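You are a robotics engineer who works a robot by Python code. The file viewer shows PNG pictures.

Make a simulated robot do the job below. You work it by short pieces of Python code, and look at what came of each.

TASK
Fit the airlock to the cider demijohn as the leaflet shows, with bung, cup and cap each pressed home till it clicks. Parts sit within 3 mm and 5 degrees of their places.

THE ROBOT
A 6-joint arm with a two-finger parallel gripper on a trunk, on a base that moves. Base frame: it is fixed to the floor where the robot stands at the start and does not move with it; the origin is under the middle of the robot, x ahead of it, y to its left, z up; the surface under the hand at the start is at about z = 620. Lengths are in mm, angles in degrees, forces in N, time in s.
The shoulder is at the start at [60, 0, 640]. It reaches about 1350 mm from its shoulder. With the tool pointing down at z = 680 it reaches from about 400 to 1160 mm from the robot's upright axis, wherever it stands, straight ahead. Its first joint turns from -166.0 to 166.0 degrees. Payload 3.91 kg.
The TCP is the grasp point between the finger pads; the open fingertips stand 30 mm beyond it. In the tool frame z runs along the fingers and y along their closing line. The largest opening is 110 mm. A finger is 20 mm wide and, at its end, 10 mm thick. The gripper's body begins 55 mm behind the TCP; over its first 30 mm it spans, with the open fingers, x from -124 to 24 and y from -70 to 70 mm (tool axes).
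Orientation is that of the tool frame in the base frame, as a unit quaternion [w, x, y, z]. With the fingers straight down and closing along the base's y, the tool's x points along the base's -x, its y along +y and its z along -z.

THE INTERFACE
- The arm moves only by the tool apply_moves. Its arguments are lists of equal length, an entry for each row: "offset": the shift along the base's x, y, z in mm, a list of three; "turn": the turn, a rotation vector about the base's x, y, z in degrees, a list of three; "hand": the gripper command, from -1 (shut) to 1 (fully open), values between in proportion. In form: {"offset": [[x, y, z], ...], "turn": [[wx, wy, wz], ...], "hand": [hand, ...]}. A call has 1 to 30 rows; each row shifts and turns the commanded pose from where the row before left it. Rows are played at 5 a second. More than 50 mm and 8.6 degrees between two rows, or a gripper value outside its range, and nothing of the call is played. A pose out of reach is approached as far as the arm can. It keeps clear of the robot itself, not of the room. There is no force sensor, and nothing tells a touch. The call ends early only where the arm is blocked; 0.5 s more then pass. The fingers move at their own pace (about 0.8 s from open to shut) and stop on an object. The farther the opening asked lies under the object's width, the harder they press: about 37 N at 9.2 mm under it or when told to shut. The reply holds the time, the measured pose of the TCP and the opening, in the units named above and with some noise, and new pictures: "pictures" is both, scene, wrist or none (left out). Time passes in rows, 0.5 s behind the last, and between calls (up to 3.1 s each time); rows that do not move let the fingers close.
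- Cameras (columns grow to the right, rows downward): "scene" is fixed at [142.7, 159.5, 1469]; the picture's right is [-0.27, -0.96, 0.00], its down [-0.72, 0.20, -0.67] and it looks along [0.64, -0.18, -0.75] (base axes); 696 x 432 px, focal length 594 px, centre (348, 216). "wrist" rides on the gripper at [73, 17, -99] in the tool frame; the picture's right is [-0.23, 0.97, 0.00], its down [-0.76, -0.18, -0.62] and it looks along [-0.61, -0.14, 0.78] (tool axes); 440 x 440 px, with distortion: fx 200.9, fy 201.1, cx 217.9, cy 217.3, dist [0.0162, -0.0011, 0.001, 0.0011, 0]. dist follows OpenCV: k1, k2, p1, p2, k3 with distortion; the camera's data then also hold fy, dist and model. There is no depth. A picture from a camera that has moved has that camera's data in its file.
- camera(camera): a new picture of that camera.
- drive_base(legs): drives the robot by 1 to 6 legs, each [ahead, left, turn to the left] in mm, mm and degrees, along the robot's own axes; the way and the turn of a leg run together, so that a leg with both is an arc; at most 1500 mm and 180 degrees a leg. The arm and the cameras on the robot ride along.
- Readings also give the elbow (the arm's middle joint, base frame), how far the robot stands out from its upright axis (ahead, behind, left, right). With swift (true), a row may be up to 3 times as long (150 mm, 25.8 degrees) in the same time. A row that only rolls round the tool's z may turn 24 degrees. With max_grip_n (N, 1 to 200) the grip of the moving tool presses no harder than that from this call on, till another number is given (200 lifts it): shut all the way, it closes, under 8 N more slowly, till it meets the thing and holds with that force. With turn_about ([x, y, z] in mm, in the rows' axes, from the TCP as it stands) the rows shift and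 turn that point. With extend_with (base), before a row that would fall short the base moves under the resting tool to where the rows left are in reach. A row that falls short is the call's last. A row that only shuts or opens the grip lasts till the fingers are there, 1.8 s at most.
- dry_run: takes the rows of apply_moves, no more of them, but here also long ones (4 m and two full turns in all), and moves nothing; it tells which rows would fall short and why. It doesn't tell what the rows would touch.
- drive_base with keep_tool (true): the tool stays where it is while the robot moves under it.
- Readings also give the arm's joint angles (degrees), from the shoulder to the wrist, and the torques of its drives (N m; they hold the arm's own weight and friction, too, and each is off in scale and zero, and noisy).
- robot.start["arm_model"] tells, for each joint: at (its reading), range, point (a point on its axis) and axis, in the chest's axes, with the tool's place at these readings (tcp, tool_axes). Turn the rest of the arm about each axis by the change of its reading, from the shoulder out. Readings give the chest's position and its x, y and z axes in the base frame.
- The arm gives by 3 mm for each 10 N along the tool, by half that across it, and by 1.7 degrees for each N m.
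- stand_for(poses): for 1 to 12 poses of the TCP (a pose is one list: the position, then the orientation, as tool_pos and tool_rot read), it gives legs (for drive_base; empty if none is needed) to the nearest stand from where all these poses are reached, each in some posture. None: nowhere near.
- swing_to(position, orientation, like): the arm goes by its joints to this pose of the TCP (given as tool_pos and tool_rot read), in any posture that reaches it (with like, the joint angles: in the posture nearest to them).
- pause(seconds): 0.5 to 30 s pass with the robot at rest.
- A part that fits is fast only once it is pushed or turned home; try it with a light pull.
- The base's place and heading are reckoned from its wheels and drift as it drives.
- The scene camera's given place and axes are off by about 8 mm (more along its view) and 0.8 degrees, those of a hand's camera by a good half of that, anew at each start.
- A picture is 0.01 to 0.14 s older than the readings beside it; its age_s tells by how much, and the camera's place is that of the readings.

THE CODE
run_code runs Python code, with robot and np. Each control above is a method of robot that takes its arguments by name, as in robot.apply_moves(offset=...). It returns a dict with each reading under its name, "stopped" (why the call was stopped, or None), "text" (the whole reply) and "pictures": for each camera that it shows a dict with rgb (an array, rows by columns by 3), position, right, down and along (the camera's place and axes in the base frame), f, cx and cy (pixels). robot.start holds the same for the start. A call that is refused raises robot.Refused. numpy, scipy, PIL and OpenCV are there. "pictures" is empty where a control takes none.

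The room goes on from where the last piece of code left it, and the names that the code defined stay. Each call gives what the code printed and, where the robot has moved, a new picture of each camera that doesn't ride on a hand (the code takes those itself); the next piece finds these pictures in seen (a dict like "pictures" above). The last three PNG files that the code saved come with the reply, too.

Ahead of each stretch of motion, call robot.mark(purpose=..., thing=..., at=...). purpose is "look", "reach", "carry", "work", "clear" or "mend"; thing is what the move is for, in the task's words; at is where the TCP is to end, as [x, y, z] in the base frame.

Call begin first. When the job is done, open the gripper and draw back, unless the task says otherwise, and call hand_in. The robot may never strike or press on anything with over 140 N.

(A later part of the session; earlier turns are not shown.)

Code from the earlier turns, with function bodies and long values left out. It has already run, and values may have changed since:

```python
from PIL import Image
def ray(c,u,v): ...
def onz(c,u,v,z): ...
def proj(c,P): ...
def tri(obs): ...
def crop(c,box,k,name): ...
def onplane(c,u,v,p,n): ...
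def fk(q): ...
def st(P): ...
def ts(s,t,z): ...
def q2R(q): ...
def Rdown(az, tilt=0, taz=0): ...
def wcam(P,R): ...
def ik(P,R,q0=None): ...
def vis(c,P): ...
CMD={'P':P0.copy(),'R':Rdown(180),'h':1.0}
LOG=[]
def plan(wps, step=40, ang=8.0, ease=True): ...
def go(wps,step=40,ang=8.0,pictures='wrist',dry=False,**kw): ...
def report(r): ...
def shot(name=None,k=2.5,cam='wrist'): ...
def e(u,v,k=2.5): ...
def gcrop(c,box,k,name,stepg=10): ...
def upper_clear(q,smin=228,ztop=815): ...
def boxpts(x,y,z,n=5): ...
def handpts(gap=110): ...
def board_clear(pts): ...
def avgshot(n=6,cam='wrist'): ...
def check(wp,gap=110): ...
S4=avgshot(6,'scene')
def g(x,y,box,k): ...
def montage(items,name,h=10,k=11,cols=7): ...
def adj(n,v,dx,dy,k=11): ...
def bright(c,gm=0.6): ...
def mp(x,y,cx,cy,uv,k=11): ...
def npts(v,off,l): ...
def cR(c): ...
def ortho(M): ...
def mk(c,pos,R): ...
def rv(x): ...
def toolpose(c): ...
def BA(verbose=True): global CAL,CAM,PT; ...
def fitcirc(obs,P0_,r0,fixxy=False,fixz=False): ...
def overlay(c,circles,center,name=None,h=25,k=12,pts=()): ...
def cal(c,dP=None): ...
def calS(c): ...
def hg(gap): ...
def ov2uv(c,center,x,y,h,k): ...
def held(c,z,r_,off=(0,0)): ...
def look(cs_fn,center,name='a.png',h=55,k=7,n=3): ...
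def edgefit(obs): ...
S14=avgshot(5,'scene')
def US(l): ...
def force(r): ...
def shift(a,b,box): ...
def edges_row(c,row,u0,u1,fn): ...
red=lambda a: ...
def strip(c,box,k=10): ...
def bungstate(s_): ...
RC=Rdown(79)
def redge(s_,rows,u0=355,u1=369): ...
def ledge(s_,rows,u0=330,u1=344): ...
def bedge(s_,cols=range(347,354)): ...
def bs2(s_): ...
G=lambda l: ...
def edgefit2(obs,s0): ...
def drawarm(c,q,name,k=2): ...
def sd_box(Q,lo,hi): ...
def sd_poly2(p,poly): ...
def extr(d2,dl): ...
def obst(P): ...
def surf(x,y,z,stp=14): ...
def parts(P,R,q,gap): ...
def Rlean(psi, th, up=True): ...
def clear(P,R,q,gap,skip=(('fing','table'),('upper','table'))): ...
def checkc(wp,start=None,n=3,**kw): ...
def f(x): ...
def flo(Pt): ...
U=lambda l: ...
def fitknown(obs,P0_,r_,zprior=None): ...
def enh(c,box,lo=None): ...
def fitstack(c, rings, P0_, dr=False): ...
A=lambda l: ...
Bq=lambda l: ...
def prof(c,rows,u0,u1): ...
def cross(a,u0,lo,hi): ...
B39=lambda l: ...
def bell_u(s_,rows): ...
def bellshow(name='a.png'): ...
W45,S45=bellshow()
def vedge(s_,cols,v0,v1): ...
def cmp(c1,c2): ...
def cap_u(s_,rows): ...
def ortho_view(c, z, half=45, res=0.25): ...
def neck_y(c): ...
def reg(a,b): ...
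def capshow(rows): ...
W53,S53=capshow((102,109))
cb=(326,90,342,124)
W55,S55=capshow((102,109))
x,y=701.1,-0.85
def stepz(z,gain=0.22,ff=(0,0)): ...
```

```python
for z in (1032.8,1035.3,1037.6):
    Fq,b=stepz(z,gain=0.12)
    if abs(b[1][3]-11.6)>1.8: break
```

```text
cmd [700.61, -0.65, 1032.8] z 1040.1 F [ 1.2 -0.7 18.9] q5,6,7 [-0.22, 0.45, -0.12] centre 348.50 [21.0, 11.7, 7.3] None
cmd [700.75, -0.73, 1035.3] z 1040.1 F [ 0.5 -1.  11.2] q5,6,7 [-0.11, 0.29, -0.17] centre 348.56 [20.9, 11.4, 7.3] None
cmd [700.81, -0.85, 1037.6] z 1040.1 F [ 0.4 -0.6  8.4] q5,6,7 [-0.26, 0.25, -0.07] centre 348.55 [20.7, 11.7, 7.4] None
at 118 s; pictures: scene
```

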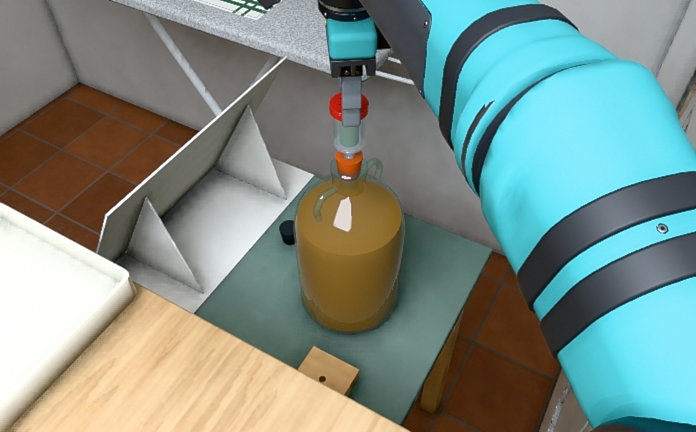

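```python
p=CMD['P'].copy()
robot.mark(purpose='clear',thing='airlock',at=[640,-10,1130])
r=go([(p,RC,hg(70)),((p[0],p[1],1075),RC,hg(90),19),((685,-3,1110),RC,1),((640,-10,1130),RC,1,25)],pictures=None)
W57=avgshot(6);S57=avgshot(10,'scene')
print(bs2(S57),bs2(S14),cap_u(S57,(102,109)),[bell_u(S57,rw) for rw in((124,130),(132,138))])
print('cap vs pressed',shift(S53,S57,(326,90,340,124)),'bell fore-aft px',vedge(S45,(347,351),143,152),vedge(S57,(347,351),143,152))
print('jar',shift(S4,S57,(296,290,404,338)),'board',shift(S4,S57,(100,190,215,300)),'black',shift(S4,S57,(276,215,297,250)),'stand',shift(S14,S57,(300,340,365,392)))
crop(S57,(300,80,400,215),8,'a.png');Image.fromarray(W57['rgb']).resize((880,880),Image.LANCZOS).save('w.png')
```

```text
stopped None t 120.0 pos [ 639.3  -10.4 1130.4] err [-0.7 -0.4  0.4] rot err [-0.3  0.4  0.3] gap 109.8
 q [0.9, -0.9, 0.0, 84.8, -0.2, 96.2, 100.1] tq [-0.45, -25.36, -0.62, -19.72, -0.32, 0.05, -0.2]
('centre 348.56 (home 348.55)', [21.1, 24.0, 21.1, 11.9, 7.4, 10.7, 15.6]) ('centre 348.55 (home 348.55)', [20.6, 24.0, 20.9, 11.6, 7.0, 10.4, 15.1]) ([328.96, 367.7], 'off mm -0.22') [(np.float64(338.82), np.float64(358.5), 'off mm 0.10'), (np.float64(338.91), np.float64(358.45), 'off mm 0.12')]
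cap vs pressed [-0.23, 0.35, 0.94] bell fore-aft px [22 21 20 17 10  4  2  1  0] [22 22 20 17 11  4  2  0  0]
jar [-0.1, -0.15, 1.0] board [0.03, -0.01, 1.0] black [-0.03, -0.02, 1.0] stand [0.01, -0.0, 1.0]
at 120 s; pictures: scene, a.png, w.png
```

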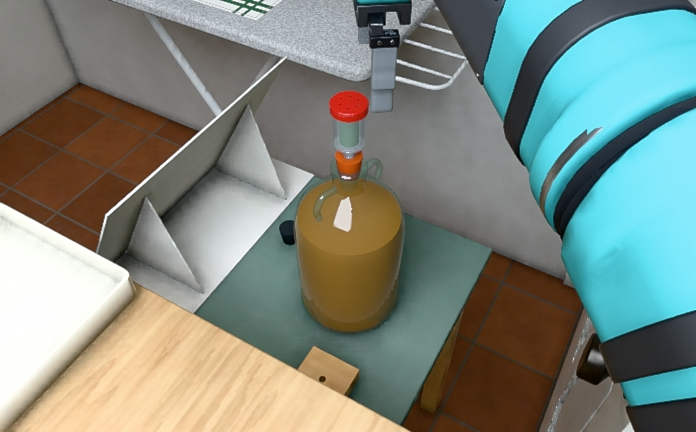

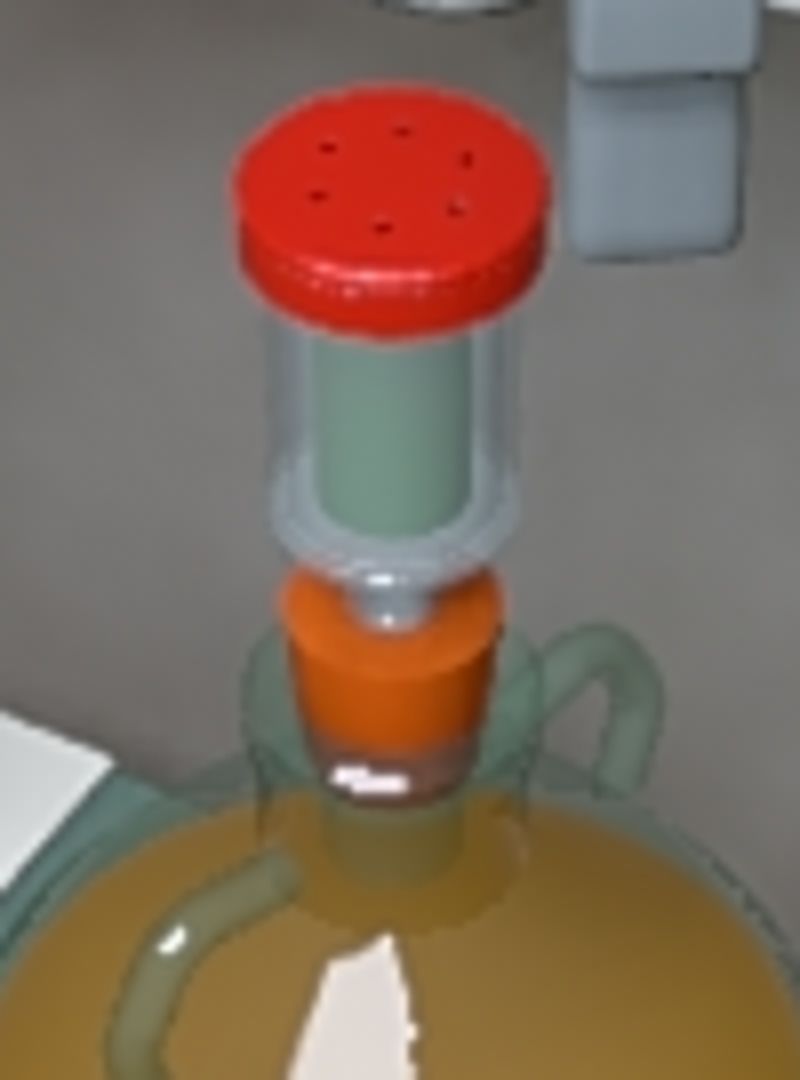

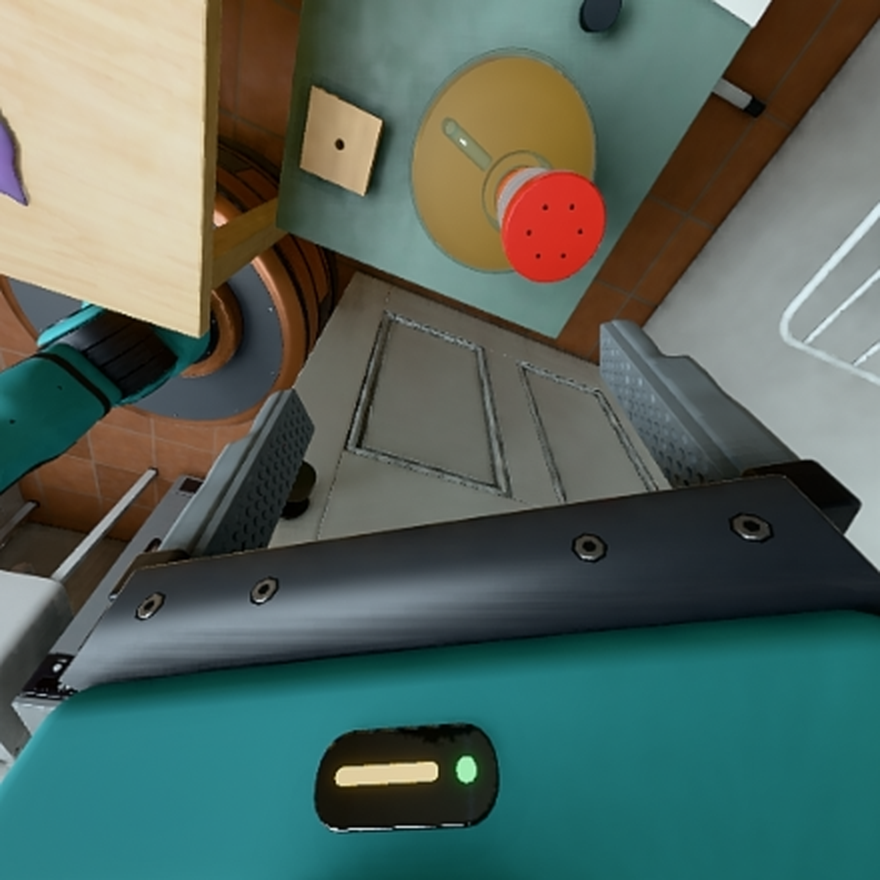

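Request:
hand_in()

```text
Handed in.
```

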